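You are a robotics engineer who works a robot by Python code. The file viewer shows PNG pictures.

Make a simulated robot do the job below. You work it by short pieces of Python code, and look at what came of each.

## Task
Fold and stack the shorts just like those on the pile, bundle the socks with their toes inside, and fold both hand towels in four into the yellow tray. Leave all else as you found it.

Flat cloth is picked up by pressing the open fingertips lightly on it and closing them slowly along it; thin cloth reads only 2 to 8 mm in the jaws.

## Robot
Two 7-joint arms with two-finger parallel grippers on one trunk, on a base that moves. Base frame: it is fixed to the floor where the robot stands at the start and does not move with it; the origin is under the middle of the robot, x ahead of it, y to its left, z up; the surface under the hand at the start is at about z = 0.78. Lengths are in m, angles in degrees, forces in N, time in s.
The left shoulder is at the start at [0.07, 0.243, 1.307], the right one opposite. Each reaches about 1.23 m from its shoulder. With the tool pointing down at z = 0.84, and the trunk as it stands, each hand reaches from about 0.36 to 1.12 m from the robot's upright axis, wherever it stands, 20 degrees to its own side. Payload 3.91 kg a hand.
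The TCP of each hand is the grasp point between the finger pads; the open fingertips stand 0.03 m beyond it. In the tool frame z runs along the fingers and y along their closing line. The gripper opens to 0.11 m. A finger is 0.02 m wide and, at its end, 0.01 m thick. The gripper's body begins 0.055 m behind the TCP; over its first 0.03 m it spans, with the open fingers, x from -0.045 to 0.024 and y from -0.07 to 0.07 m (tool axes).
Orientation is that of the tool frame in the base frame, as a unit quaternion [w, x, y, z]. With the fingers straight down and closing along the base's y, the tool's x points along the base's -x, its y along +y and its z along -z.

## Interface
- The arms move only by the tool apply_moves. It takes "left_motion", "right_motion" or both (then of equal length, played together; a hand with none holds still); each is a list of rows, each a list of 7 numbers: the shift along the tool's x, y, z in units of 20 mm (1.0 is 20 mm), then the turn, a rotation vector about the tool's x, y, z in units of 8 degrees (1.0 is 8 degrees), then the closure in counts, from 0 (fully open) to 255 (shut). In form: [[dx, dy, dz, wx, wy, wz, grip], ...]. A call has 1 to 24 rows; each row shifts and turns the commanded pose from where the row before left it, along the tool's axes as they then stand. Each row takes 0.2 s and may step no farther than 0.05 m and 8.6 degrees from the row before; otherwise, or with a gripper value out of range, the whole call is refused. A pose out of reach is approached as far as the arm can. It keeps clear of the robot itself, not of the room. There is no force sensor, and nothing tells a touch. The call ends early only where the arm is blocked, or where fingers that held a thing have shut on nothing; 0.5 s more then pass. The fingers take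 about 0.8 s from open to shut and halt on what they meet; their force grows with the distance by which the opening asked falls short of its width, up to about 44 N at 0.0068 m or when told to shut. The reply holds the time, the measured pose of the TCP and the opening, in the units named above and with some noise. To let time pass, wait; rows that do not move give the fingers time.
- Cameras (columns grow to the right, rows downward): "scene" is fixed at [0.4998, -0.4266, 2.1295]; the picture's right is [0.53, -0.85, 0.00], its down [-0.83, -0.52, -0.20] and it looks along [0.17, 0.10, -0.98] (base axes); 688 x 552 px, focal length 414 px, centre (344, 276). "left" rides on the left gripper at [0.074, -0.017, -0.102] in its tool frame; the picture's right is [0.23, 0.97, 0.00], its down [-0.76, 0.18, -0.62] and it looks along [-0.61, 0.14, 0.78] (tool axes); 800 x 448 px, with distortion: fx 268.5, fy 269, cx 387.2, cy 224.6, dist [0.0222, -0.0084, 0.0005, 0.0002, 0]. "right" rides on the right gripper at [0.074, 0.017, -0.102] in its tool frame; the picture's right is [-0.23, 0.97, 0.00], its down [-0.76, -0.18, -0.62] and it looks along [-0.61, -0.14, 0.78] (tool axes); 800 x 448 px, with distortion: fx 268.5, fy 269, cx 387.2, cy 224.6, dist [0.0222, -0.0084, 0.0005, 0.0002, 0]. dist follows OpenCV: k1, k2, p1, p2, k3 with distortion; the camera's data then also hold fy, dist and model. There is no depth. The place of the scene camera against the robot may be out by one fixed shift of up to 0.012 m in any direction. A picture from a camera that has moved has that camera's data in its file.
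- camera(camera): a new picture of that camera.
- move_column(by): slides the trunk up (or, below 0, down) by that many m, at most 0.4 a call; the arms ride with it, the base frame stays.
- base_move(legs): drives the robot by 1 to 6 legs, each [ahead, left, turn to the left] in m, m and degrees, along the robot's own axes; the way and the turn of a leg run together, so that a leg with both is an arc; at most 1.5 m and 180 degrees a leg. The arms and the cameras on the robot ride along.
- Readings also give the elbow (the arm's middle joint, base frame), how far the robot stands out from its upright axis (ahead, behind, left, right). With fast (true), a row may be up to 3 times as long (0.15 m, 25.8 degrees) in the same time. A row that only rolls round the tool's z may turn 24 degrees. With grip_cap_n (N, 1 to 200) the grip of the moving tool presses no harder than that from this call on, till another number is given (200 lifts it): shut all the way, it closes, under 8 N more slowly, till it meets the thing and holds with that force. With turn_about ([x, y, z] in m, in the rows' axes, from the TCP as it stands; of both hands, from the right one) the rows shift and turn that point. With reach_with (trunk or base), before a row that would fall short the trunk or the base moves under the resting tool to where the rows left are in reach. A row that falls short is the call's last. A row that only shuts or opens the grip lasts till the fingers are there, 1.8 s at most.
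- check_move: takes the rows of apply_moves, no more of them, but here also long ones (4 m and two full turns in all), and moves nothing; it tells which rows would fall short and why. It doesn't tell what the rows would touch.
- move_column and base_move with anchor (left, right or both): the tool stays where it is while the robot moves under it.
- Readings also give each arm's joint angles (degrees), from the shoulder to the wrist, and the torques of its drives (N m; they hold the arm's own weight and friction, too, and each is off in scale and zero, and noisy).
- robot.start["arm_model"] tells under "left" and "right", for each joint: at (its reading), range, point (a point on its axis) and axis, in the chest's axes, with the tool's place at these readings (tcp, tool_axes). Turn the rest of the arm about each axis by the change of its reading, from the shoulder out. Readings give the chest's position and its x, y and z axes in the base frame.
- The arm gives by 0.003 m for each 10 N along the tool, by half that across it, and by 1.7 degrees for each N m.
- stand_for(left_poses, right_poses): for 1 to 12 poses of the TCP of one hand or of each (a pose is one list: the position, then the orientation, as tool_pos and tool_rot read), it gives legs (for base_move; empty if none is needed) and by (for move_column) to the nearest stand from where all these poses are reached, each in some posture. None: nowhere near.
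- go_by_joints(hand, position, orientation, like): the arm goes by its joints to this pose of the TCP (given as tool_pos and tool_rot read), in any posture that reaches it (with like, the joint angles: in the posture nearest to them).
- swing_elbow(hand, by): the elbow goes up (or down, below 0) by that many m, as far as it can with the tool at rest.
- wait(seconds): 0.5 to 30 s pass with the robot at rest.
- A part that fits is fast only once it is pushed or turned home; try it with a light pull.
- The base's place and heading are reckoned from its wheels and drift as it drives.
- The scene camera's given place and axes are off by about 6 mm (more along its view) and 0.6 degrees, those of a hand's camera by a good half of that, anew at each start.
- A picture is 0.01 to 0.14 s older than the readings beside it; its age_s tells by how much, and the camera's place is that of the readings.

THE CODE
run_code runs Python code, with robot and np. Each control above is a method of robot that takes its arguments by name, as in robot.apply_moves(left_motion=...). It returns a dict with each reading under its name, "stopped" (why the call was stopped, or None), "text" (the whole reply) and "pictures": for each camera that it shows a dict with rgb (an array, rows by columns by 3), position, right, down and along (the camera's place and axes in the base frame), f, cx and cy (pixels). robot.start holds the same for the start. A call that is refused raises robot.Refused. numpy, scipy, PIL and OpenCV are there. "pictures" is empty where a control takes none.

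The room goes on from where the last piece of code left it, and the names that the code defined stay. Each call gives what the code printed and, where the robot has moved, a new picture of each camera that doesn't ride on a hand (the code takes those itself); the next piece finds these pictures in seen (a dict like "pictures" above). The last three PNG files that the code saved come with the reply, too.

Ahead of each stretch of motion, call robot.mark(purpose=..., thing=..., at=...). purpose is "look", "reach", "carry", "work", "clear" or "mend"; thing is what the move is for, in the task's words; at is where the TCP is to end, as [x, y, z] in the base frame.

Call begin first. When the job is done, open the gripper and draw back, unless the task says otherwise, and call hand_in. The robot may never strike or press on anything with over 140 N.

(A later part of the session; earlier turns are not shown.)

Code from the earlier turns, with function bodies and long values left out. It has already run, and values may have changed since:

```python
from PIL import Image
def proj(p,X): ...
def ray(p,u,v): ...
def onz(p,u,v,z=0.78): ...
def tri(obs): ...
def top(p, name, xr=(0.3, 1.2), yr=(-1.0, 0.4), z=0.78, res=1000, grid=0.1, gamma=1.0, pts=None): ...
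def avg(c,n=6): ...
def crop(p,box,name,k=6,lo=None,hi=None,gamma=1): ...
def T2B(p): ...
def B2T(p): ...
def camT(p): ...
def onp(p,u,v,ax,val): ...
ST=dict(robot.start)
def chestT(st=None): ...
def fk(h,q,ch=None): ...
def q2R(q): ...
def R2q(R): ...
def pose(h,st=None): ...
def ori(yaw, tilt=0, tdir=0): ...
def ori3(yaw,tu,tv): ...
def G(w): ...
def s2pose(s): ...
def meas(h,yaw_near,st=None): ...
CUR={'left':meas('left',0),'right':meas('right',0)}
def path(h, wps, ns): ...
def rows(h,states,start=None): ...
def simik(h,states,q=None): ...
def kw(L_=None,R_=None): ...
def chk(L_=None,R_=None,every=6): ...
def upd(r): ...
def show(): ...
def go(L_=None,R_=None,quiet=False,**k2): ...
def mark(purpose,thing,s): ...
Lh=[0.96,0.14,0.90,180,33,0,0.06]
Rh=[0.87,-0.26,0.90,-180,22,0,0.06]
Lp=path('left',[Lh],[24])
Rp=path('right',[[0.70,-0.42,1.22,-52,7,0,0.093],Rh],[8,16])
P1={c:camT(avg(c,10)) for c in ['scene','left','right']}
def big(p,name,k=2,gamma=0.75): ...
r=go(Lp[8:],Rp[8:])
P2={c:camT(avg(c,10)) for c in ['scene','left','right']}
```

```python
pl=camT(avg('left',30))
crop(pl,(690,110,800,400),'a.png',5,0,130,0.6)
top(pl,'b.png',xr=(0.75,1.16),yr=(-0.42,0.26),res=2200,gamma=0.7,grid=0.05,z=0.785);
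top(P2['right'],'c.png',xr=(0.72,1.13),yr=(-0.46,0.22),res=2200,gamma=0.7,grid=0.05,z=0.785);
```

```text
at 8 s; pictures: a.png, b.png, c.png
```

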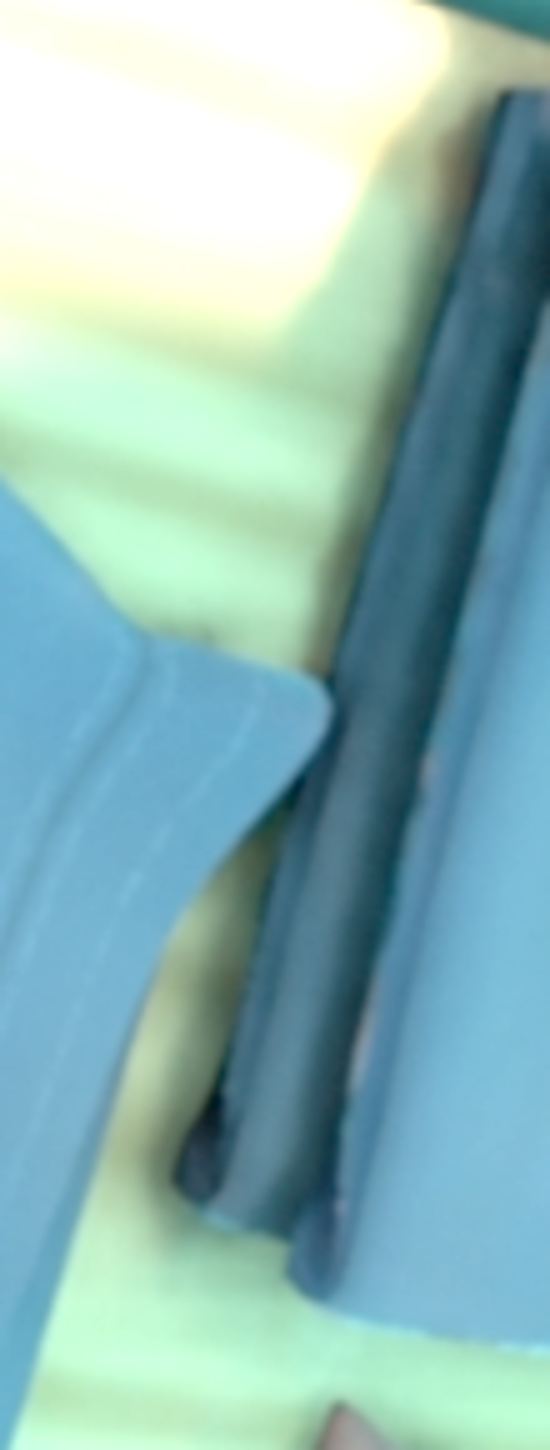

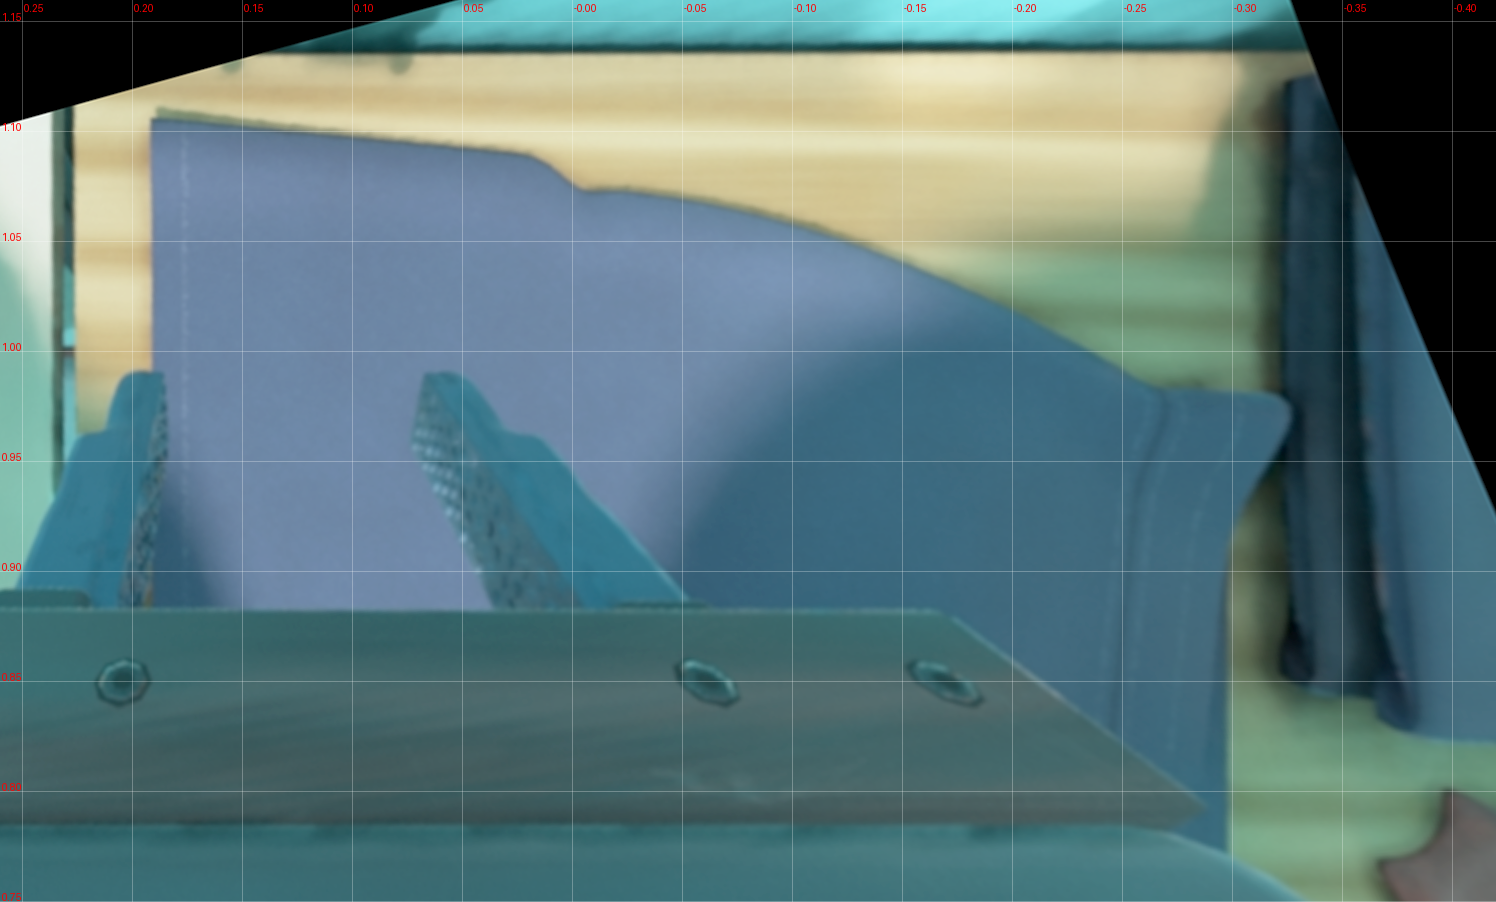

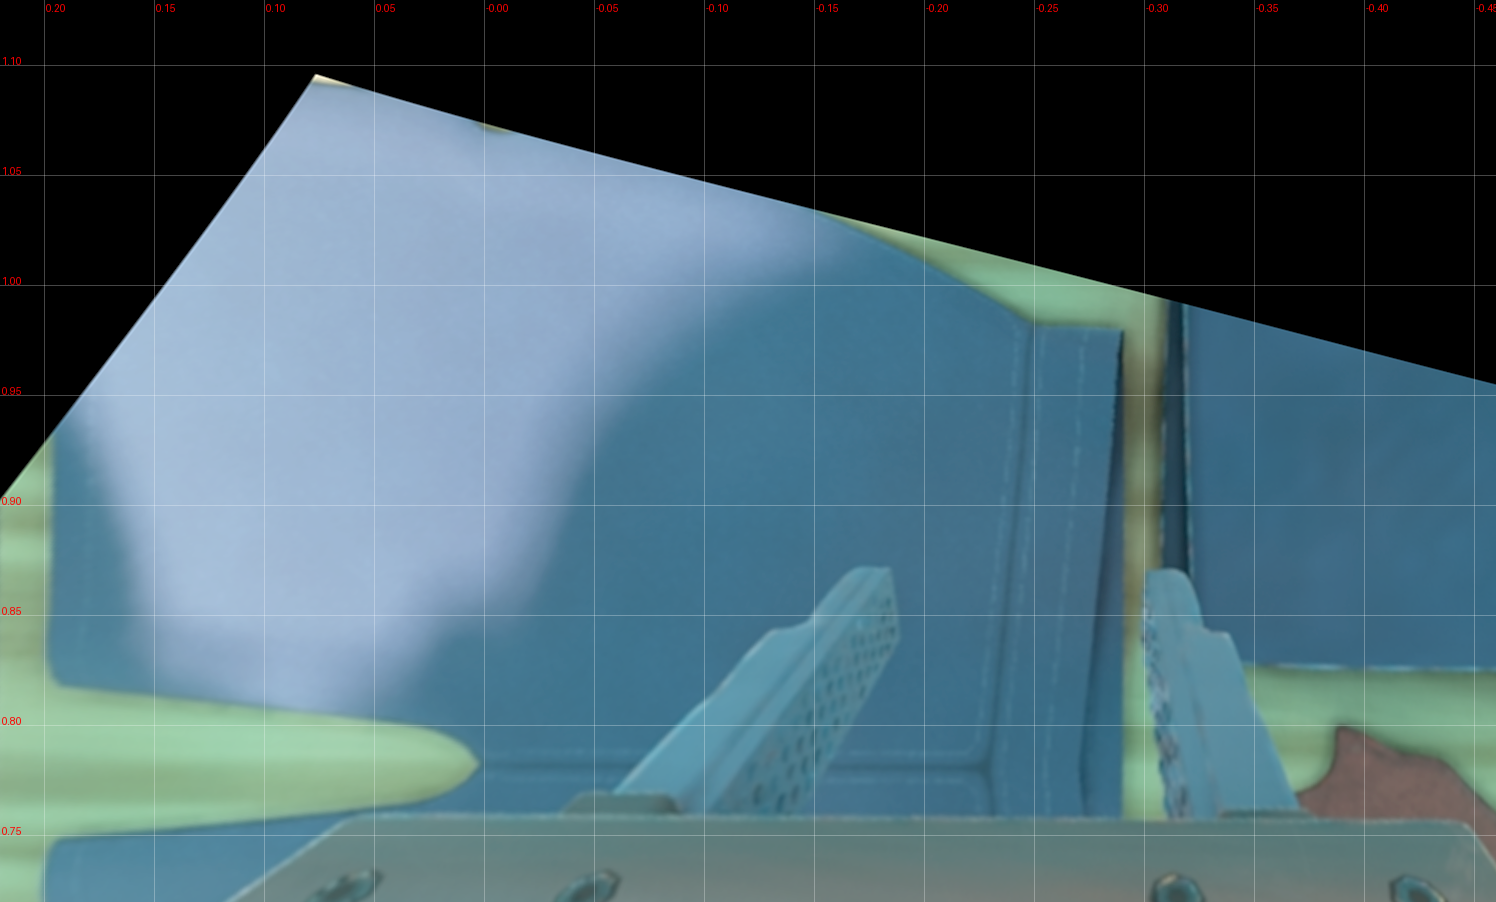

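```python
def fix():
    for h in CUR: CUR[h][:3]=meas(h,CUR[h][3])[:3]
fix()
def tl(t,d): return [t*np.cos(np.radians(d)),t*np.sin(np.radians(d))]
Lg=np.array([1.089,0.160,0.801,140,*tl(40,-40),0.048]); Rg=np.array([0.961,-0.268,0.797,-90,0,0,0.052])
up=lambda s,dz,du=0,dv=0: np.array(s,float)+np.array([du,dv,dz,0,0,0,0])
Lp=path('left',[up(Lg,0.025,-0.008),Lg],[11,3]); Rp=path('right',[up(Rg,0.035,-0.003),Rg],[12,2])
Rp[:,3]=np.interp(np.arange(1,15),[0,12,14],[-180,-90,-90])
chk(Lp,Rp,4)
# preview the fold
sv={h:CUR[h].copy() for h in CUR}
qL=simik('left',Lp)[-1][0];qR=simik('right',Rp)[-1][0]
CUR['left']=Lg.copy();CUR['right']=Rg.copy()
Lf=path('left',[[0.79,0.155,1.02,95,*tl(20,-60),0],[0.5,0.155,0.80,45,0,0,0]],[12,12]);Rf=path('right',[[0.79,-0.268,0.92,-90,0,0,0],[0.62,-0.268,0.80,-90,0,0,0]],[12,12])
for h,s_,q in(('left',Lf,qL),('right',Rf,qR)):
    for i,l in enumerate(simik(h,s_,q)):
        if i%4==3: print(h,i,l[0].round(),l[1].round(2),round(l[2],4))
CUR.update(sv)
```

```text
left_motion 14 max step 0.018950584636404588 6.437605712688637
right_motion 14 max step 0.01982720768340055 8.19046567204581
every row is in reach
left 3 [  85.   14. -111.   64.  -98.   34.   24.] [0.52 0.46 1.24] 0.0
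left 7 [  77.   11. -101.   50.  -81.   34.  -16.] [0.52 0.43 1.18] 0.0
left 11 [ 73.   7. -95.  38. -75.  36. -32.] [0.52 0.39 1.14] 0.0
left 13 [ 71.   5. -93.  34. -74.  36. -36.] [0.52 0.37 1.13] 0.0
right 3 [  39.   47.  -36.   92. -128.   93.    7.] [ 0.46 -0.54  1.03] 0.0
right 7 [  46.   45.  -42.   81. -123.   94.  -27.] [ 0.5  -0.51  1.05] 0.0
right 11 [  49.   44.  -48.   74. -120.   92.  -59.] [ 0.51 -0.5   1.06] 0.0
right 13 [  48.   43.  -48.   72. -121.   89.  -60.] [ 0.51 -0.49  1.04] 0.0
left 3 [  84.   19. -102.   67.  -82.   42.  -22.] [0.5  0.5  1.24] 0.0
left 7 [  92.   26. -104.   85.  -83.   51.  -25.] [0.47 0.56 1.31] 0.0
left 11 [  96.   31. -106.   98.  -85.   56.  -31.] [0.44 0.59 1.34] 0.0
left 15 [  97.   33. -110.  110.  -89.   59.  -38.] [0.42 0.61 1.35] 0.0
left 19 [  96.   33. -116.  119.  -98.   60.  -43.] [0.43 0.61 1.34] 0.0
left 23 [  89.   28. -126.  122. -112.   61.  -47.] [0.45 0.58 1.28] 0.0
right 3 [  46.   49.  -46.   86. -118.   95.  -53.] [ 0.49 -0.54  1.06] 0.0
right 7 [  43.   54.  -44.   97. -115.   97.  -47.] [ 0.46 -0.58  1.08] 0.0
right 11 [  40.   58.  -43.  106. -113.   98.  -43.] [ 0.43 -0.61  1.09] 0.0
right 15 [  35.   62.  -42.  113. -112.   95.  -38.] [ 0.4  -0.64  1.1 ] 0.0
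right 19 [  29.   65.  -43.  118. -115.   90.  -35.] [ 0.36 -0.66  1.1 ] 0.0
right 23 [  21.   67.  -46.  121. -120.   83.  -31.] [ 0.33 -0.67  1.1 ] 0.0
at 8 s; pictures: scene
```

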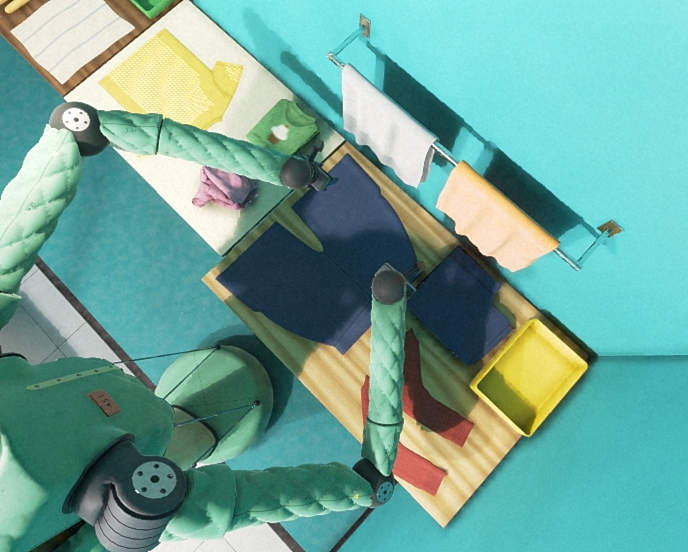

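```python
mark('reach','shorts',Lg)
r=go(Lp,Rp)
def tq(): 
    for h in('left','right'): print(h,'tq',ST[h+'_joint torques'])
tq()
def hands(n=6,k=2,gamma=0.75):
    P={c:camT(avg(c,n)) for c in ['left','right']}
    big(P['left'],'a.png',k,gamma);big(P['right'],'b.png',k,gamma); return P
P3=hands()
print([k for k in robot.camera(camera='left').keys()])
```

```text
left tip [  1.0888   0.1604   0.8003 139.9421  30.4024 -25.6166   0.047 ] err mm [-0.2  0.4 -0.7] elbow [0.51 0.39 1.14] q [ 72.   7. -94.  39. -76.  35. -32.]
right tip [  0.9617  -0.2679   0.7964 -89.9792  -0.0173   0.1612   0.051 ] err mm [ 0.7  0.1 -0.6] elbow [ 0.51 -0.5   1.05] q [  47.   44.  -48.   74. -121.   90.  -59.]
left tq [49.42, -0.43, 10.67, 4.34, 0.04, -0.73, -0.03]
right tq [51.34, 16.92, 14.21, 9.33, -0.58, -0.47, -0.23]
['stopped', 'text', 'taken', 'pictures']
at 12 s; pictures: scene, a.png, b.png
```

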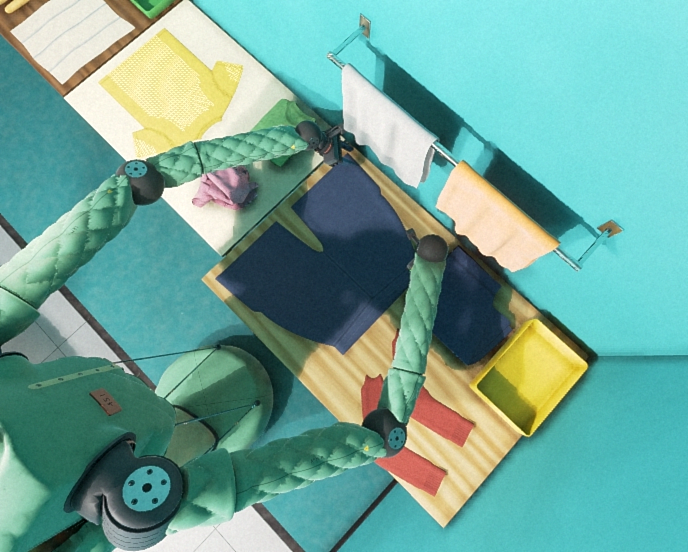

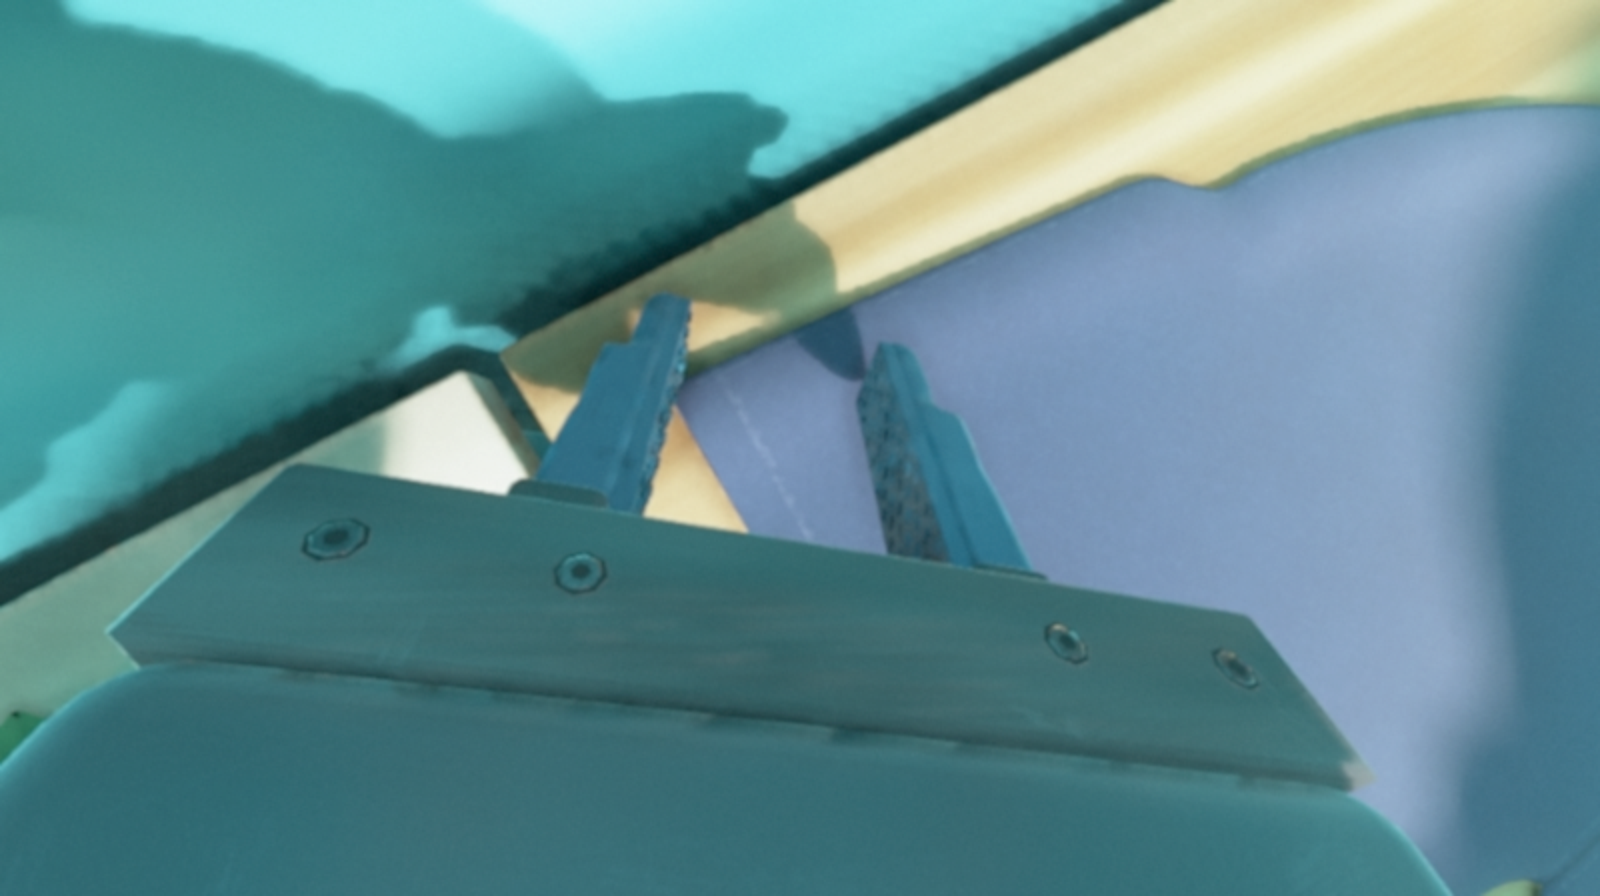

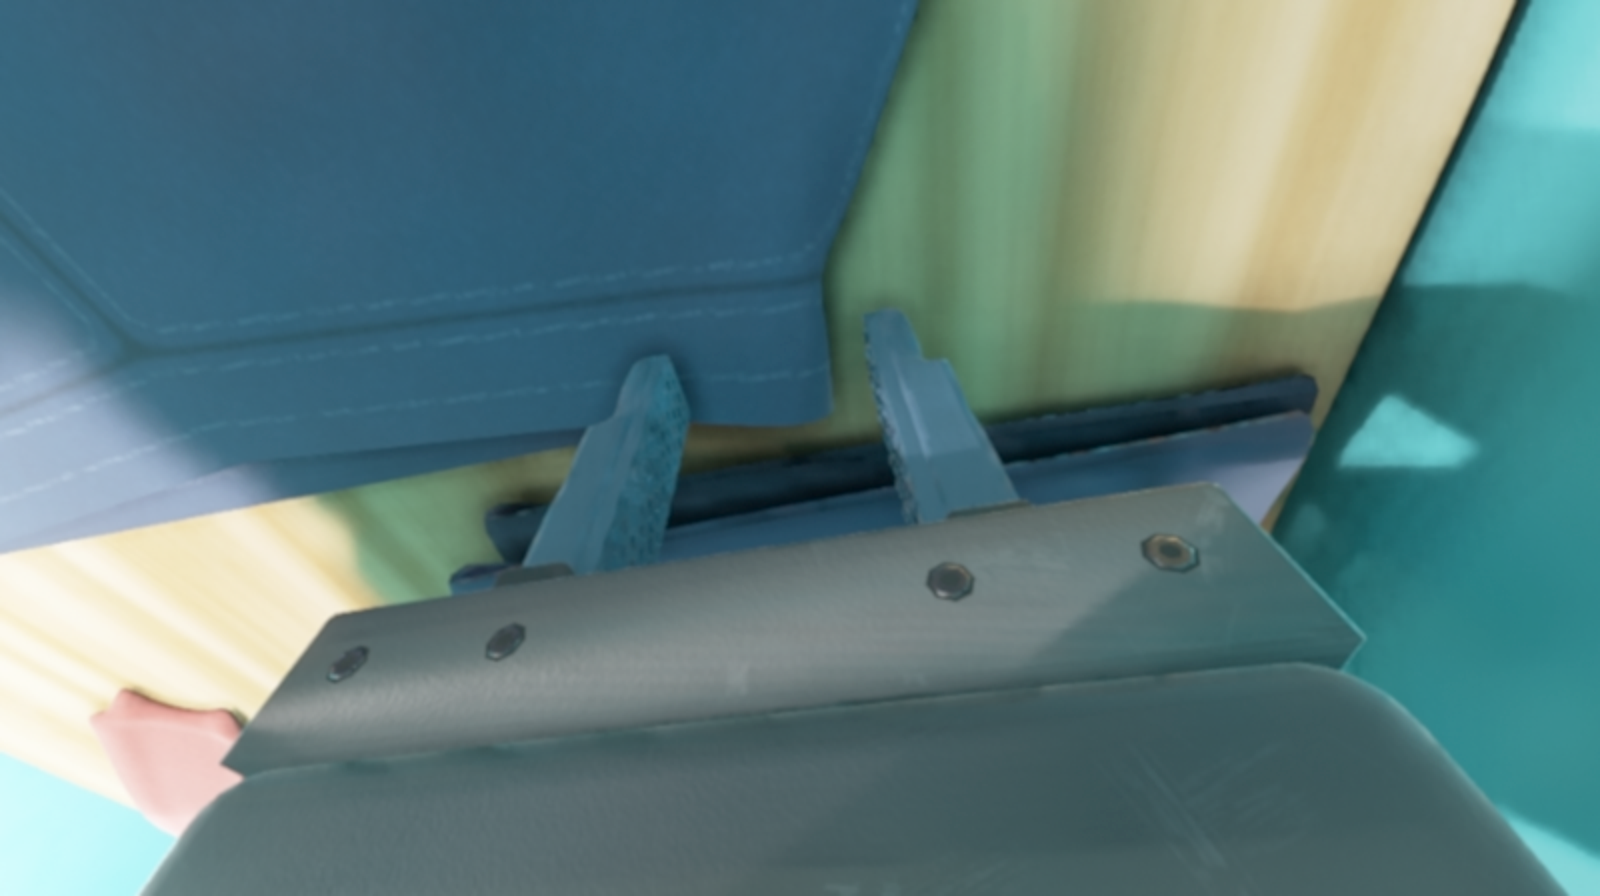

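```python
h2=lambda u,v:(u/2-.25,v/2-.25)
print(tri([(P2['left'],*h2(699,37)),(P3['left'],*h2(672,390))]))
print(tri([(P2['left'],*h2(1068,211)),(P3['left'],*h2(1215,189))]))
print(tri([(P2['right'],*h2(722,73)),(P3['right'],*h2(823,275))]))
print(tri([(P2['right'],*h2(775,505)),(P3['right'],*h2(132,354))]))
print(tri([(P2['right'],*h2(815,54)),(P3['right'],*h2(832,414))]))
for z in(0.78,0.785):print(onz(P3['left'],*h2(501,353),z),onz(P3['left'],*h2(672,390),z))
top(P3['left'],'a.png',xr=(0.98,1.16),yr=(0.02,0.26),res=4000,gamma=0.7,grid=0.02,z=0.784);
```

```text
(array([1.0974, 0.1884, 0.8004]), [0.0005032362530815245, 0.0005032362530816029])
(array([1.0701, 0.0007, 0.7933]), [0.00015159748636727754, 0.00015159748636739482])
(array([ 0.9805, -0.2496,  0.7888]), [0.0011191163353469883, 0.0011191163353466308])
(array([ 0.7822, -0.2284,  0.7888]), [0.0021908387504278944, 0.002190838750427957])
(array([ 0.9755, -0.2892,  0.7957]), [0.0007777078356449409, 0.0007777078356452602])
[1.1333 0.2252 0.78  ] [1.1    0.1874 0.78  ]
[1.1317 0.2242 0.785 ] [1.0994 0.1875 0.785 ]
at 12 s; pictures: a.png
```

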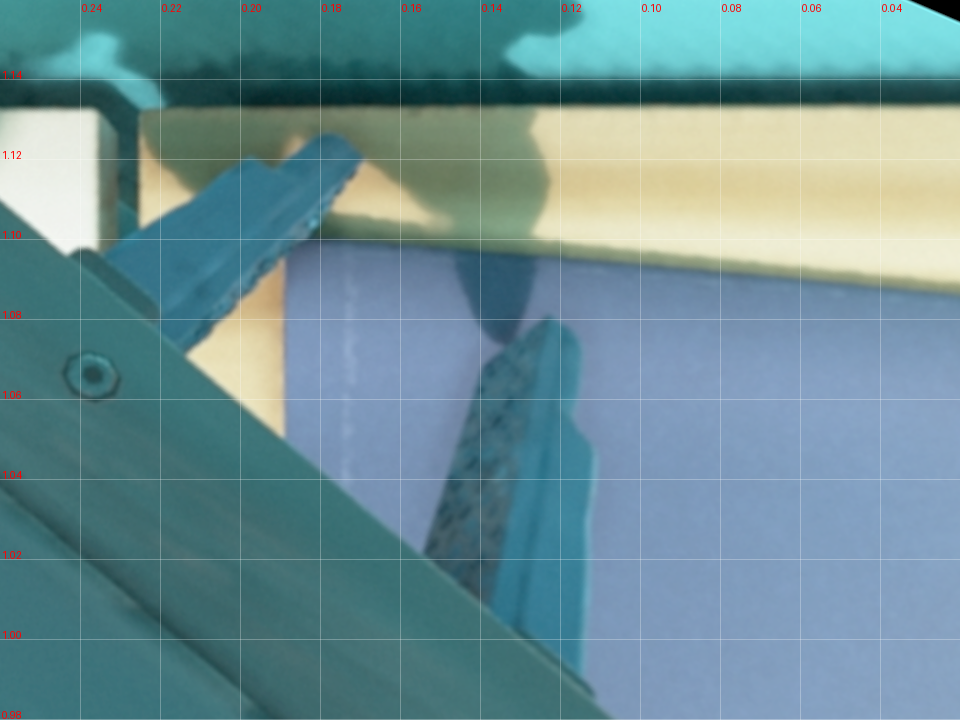

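```python
def force(h,t0):
    p,R,pts,ax=fk(h,ST[h+'_joint angles']); J=np.vstack([np.cross(ax,p-pts).T])
    d=np.array(ST[h+'_joint torques'])-t0
    return -np.linalg.lstsq(J.T[:6],d[:6],rcond=None)[0]
t0={h:np.array(ST[h+'_joint torques']) for h in CUR}
Lg=up(Lg,-0.007,-0.006,-0.004);Rg=up(Rg,-0.008,-0.002,-0.001)
go(path('left',[Lg],[2]),path('right',[Rg],[2]),quiet=True)
def rep():
    for h in CUR:
        m=meas(h,CUR[h][3]);print(h,'cmd z %.4f meas z %.4f'%(CUR[h][2],m[2]),'err',((m-CUR[h])[:3]*1000).round(1),'F',force(h,t0[h]).round(1),'w',m[6])
rep()
done={'left':False,'right':False}
for i in range(5):
    for h in CUR:
        if meas(h,CUR[h][3])[2]-CUR[h][2]>0.0004: done[h]=True
    if all(done.values()):break
    go(None if done['left'] else [up(CUR['left'],-0.002)],None if done['right'] else [up(CUR['right'],-0.002)],quiet=True);rep()
P4=hands()
```

```text
left cmd z 0.7940 meas z 0.7935 err [-0.3  0.5 -0.5] F [ 2.1 -0.3 -2.1] w 0.047
right cmd z 0.7890 meas z 0.7882 err [-0.   0.2 -0.8] F [-0.2 -0.1 -0.3] w 0.051
left cmd z 0.7920 meas z 0.7918 err [-0.2  0.3 -0.2] F [ 2.8 -0.8 -2. ] w 0.047
right cmd z 0.7870 meas z 0.7870 err [0.5 0.3 0. ] F [-1.7  0.1 -0.2] w 0.051
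left cmd z 0.7900 meas z 0.7901 err [-0.4  0.2  0.1] F [-0.1  0.2 -0.2] w 0.047
right cmd z 0.7850 meas z 0.7851 err [ 0.4 -0.2  0.1] F [-1.9 -0.8  0.2] w 0.051
left cmd z 0.7880 meas z 0.7887 err [-0.4  0.1  0.7] F [ 2.1 -0.5 -1.3] w 0.047
right cmd z 0.7830 meas z 0.7837 err [0.7 0.  0.7] F [-1.8 -0.2  1.5] w 0.051
at 14 s; pictures: scene, a.png, b.png
```

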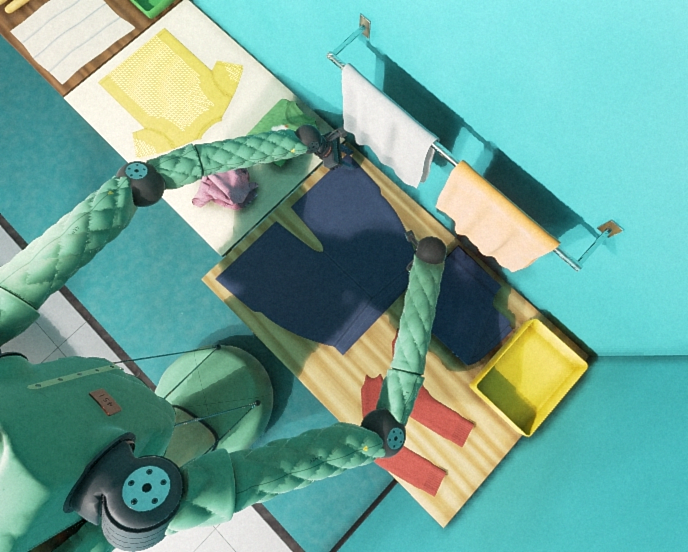

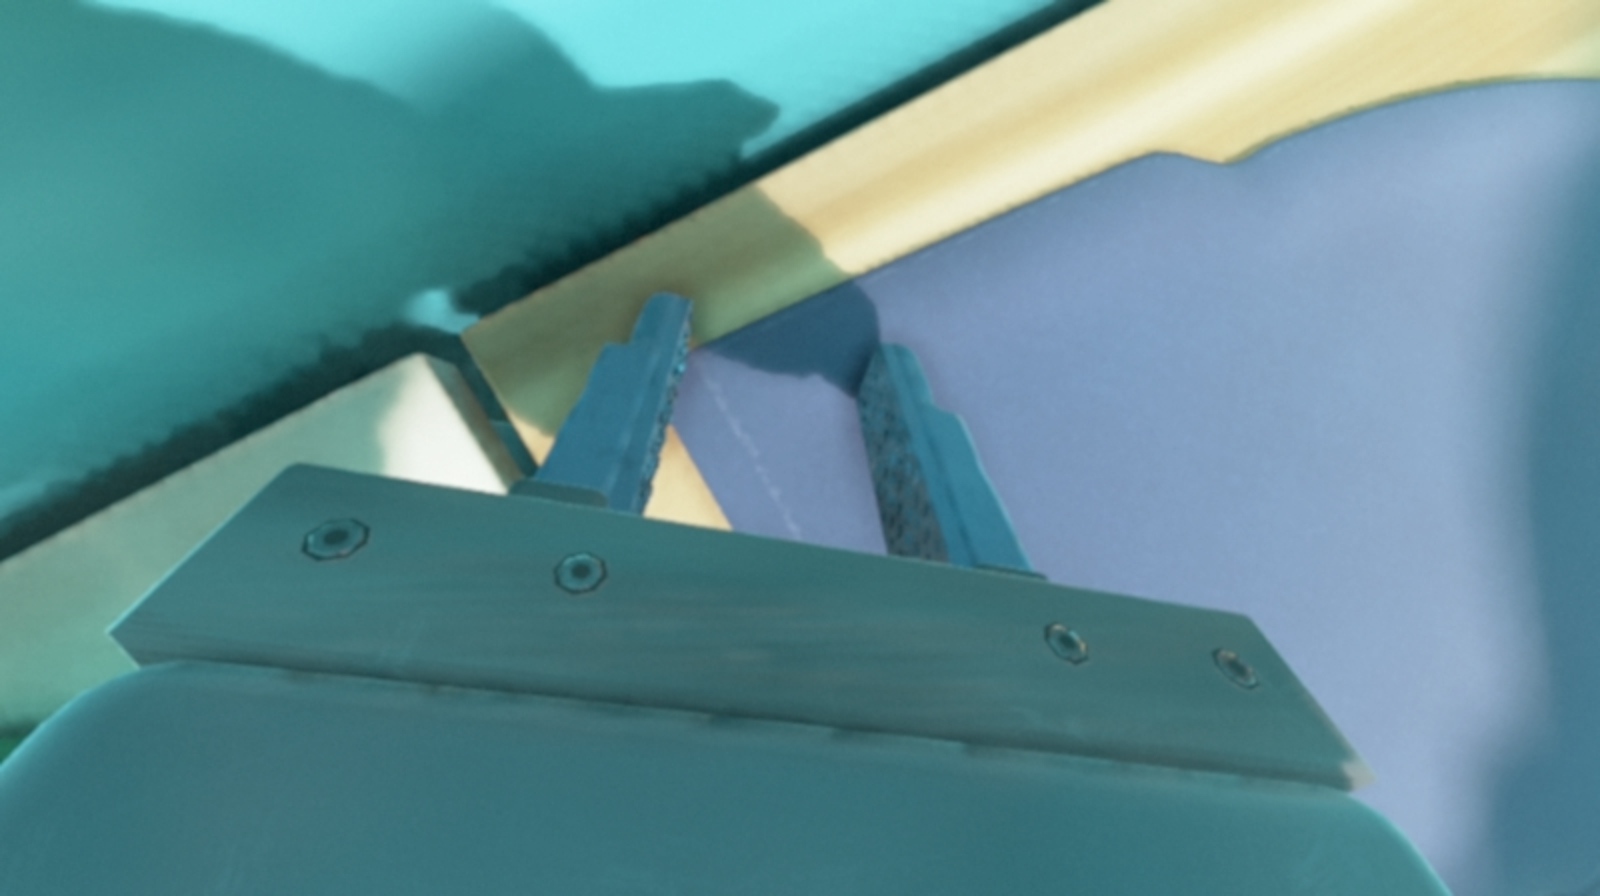

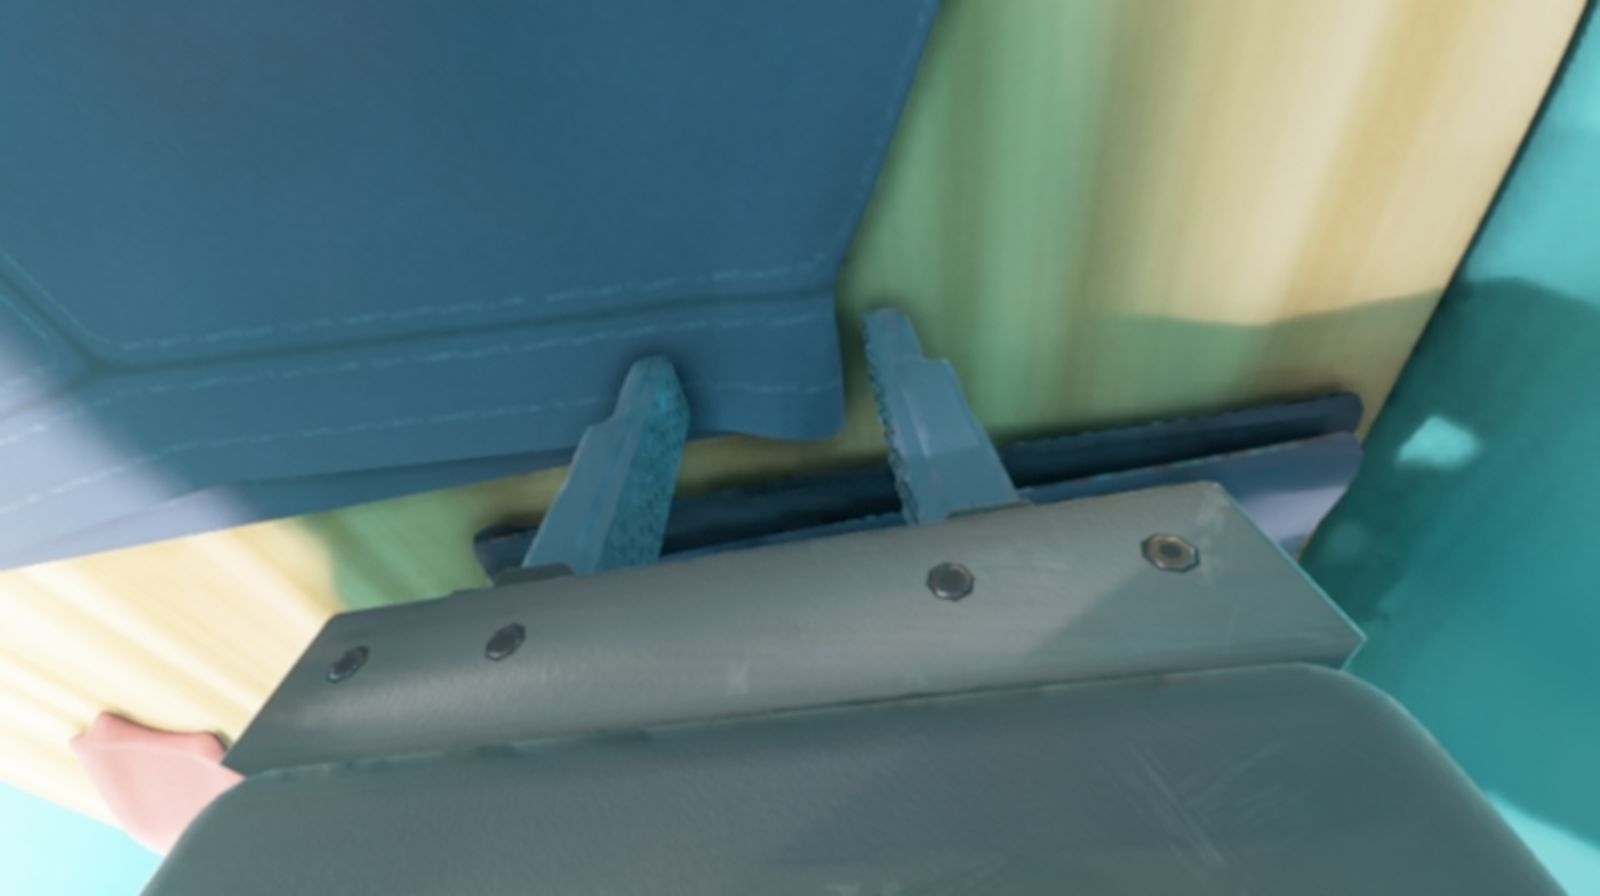

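```python
go([up(CUR['left'],-0.002)],[up(CUR['right'],-0.002)],quiet=True);rep();tq()
```

```text
left cmd z 0.7860 meas z 0.7885 err [-0.4  0.3  2.5] F [-1.8 -0.2  3.9] w 0.047
right cmd z 0.7810 meas z 0.7832 err [-0.1  0.1  2.2] F [-0.1 -0.3  5.5] w 0.0507
left tq [46.75, 0.13, 8.6, 3.44, -0.3, -0.4, -0.02]
right tq [47.26, 15.71, 11.64, 7.82, -0.29, -0.24, -0.25]
at 14 s; pictures: scene
```

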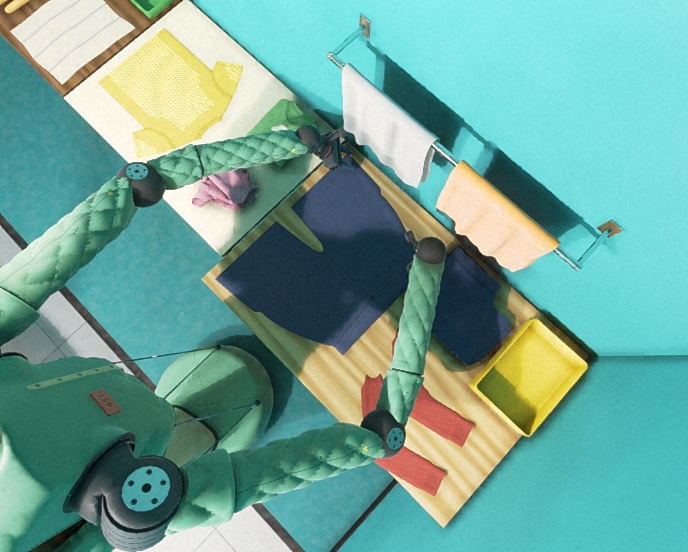

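```python
mark('work','shorts',CUR['left'])
L1=up(CUR['left'],0,-0.014*0.643,-0.014*0.766);L1[6]=0
R1=up(CUR['right'],0,-0.016,0);R1[6]=0
Lp=path('left',[L1],[8]);Rp=path('right',[R1],[8])
go(np.vstack([Lp,L1,L1]),np.vstack([Rp,R1,R1]));rep()
P4=hands()
```

```text
left tip [  1.074    0.1457   0.7884 139.725   30.6212 -26.11     0.0031] err mm [0.  0.4 2.4] elbow [0.51 0.4  1.13] q [ 72.   8. -95.  42. -78.  33. -29.]
right tip [  0.9441  -0.2686   0.7835 -89.8901   0.2155   0.2676   0.0087] err mm [1.1 0.4 2.5] elbow [ 0.49 -0.51  1.04] q [  46.   45.  -48.   76. -121.   88.  -58.]
left cmd z 0.7860 meas z 0.7884 err [0.  0.4 2.4] F [ 2.7 -0.6  3.2] w 0.0031
right cmd z 0.7810 meas z 0.7835 err [1.1 0.4 2.5] F [3.6 2.6 6.6] w 0.0087
at 17 s; pictures: scene, a.png, b.png
```

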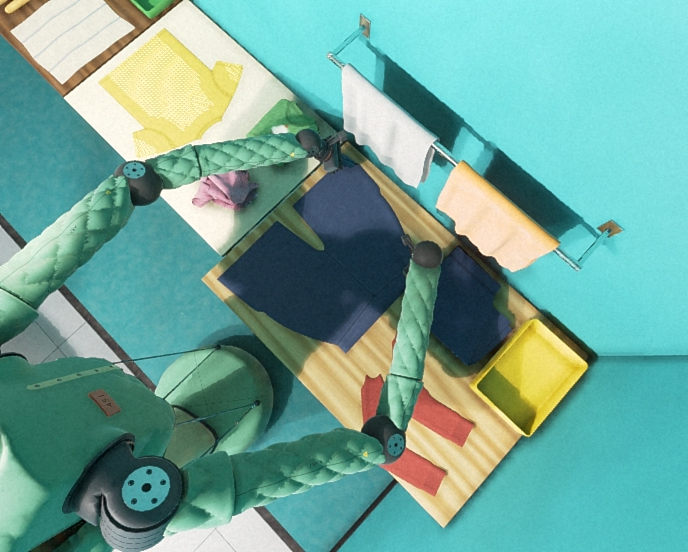

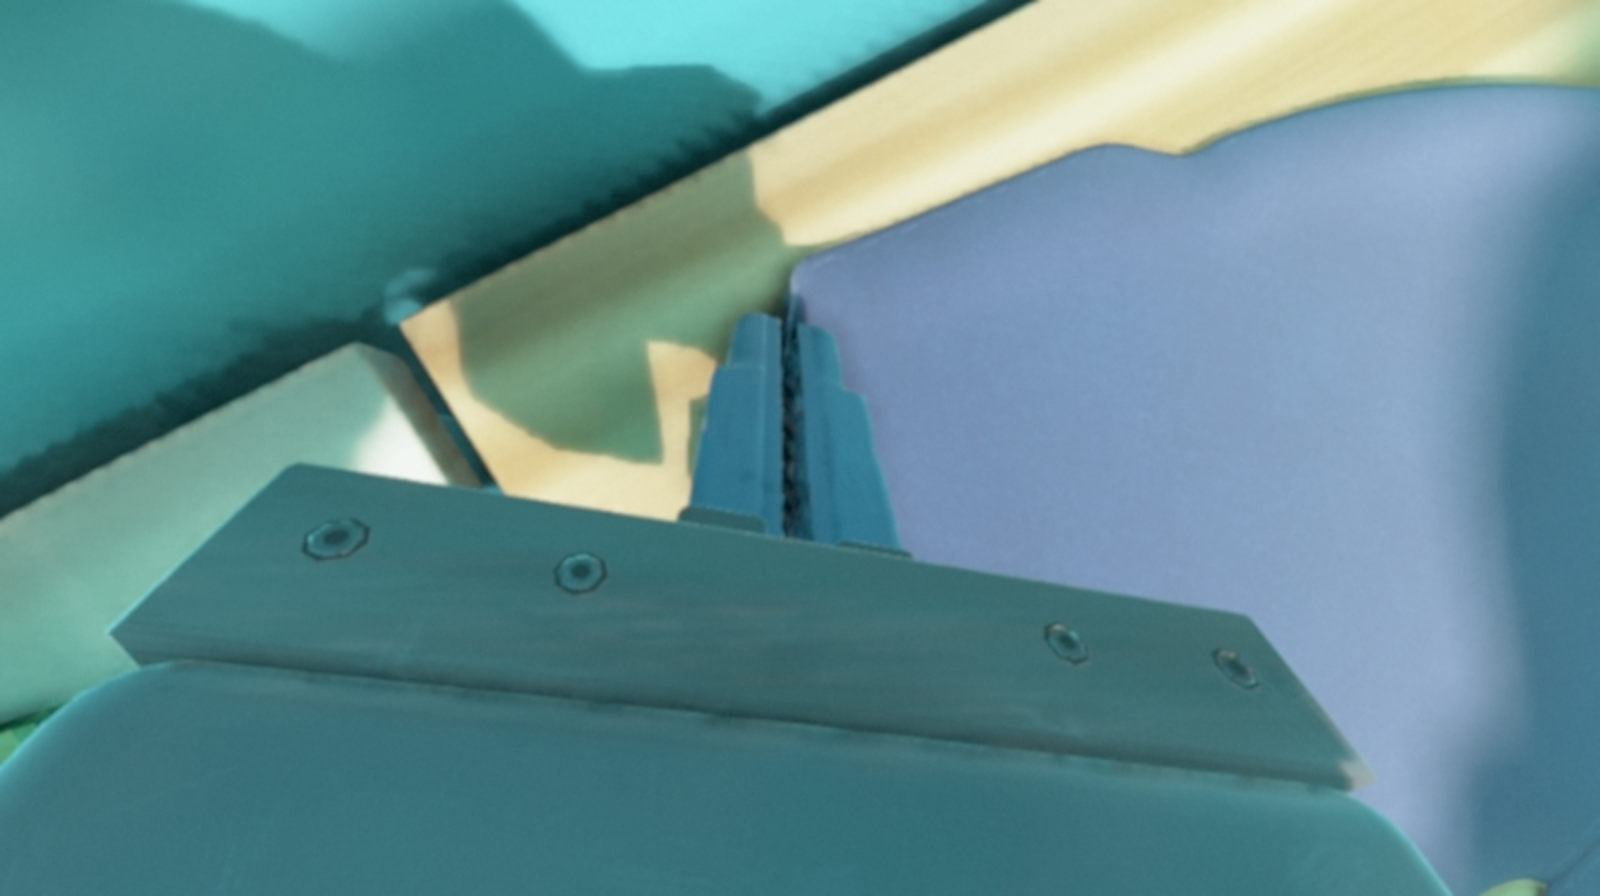

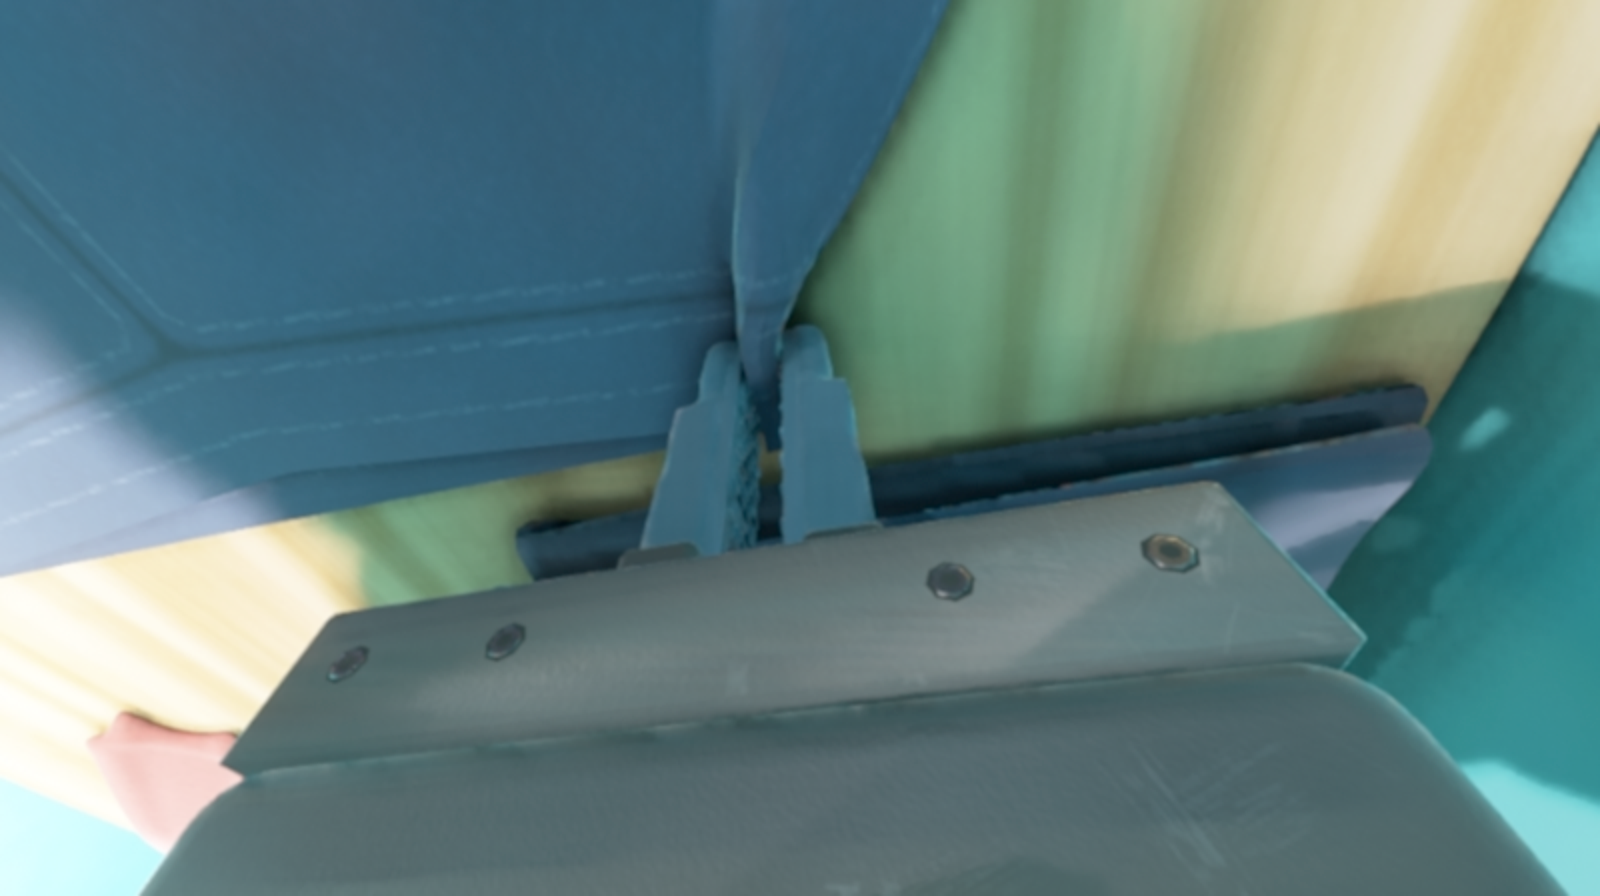

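```python
SOFF=np.array([0.001,0.006,0.0])
def scene(n=6):
    p=camT(avg('scene',n)); p['position']=p['position']+SOFF; return p
def arc(a,b,H,n,pw=1.6):
    a=np.array(a,float);b=np.array(b,float)
    s=np.arange(1,n+1)/n; e=0.65*(1-np.cos(np.pi*s))/2+0.35*s
    out=a+(b-a)*e[:,None]; out[:,2]+=H*(1-np.abs(2*e-1)**pw); return out
Le=np.array([0.508,0.142,0.812,45,0,0,0]);Re=np.array([0.638,-0.269,0.812,-90,0,0,0])
LA=arc(CUR['left'],Le,0.215,24);RA=arc(CUR['right'],Re,0.112,24)
chk(LA,RA,6)
mark('work','shorts',Le)
go(LA[:13],RA[:13])
P5=hands()
Sx=scene();top(Sx,'c.png',xr=(0.38,1.2),yr=(-0.7,0.35),res=1200,gamma=0.7,z=0.785);
```

```text
left_motion 24 max step 0.03675072488200063 5.875544045402206
right_motion 24 max step 0.020270782704471392 0.0
every row is in reach
left 5 [  85.   19. -107.   72.  -90.   38.  -16.] [0.5  0.5  1.25] 0.0
left 11 [ 100.   28. -111.  101.  -93.   53.  -26.] [0.45 0.58 1.37] 0.0
left 17 [  99.   29. -120.  118. -101.   58.  -39.] [0.45 0.58 1.36] 0.0
left 23 [  93.   25. -128.  122. -109.   58.  -45.] [0.47 0.56 1.31] 0.0
right 5 [  44.   50.  -47.   88. -118.   93.  -52.] [ 0.47 -0.55  1.06] 0.0
right 11 [  39.   58.  -43.  105. -113.   96.  -43.] [ 0.43 -0.61  1.09] 0.0
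right 17 [  30.   64.  -44.  116. -115.   90.  -36.] [ 0.37 -0.65  1.1 ] 0.0
right 23 [  24.   66.  -46.  120. -119.   84.  -33.] [ 0.34 -0.67  1.1 ] 0.0
left tip [  0.7572   0.1426   1.0089  86.9836  13.7151 -11.2226   0.0031] err mm [-1.6 -0.9  0.1] elbow [0.44 0.58 1.39] q [ 101.   29. -113.  106.  -94.   54.  -27.]
right tip [  0.7729  -0.2692   0.9064 -89.8901   0.1263   0.3395   0.0084] err mm [-0.2 -0.2 -0.4] elbow [ 0.41 -0.62  1.09] q [  37.   60.  -42.  109. -113.   96.  -41.]
at 21 s; pictures: scene, a.png, b.png, c.png
```

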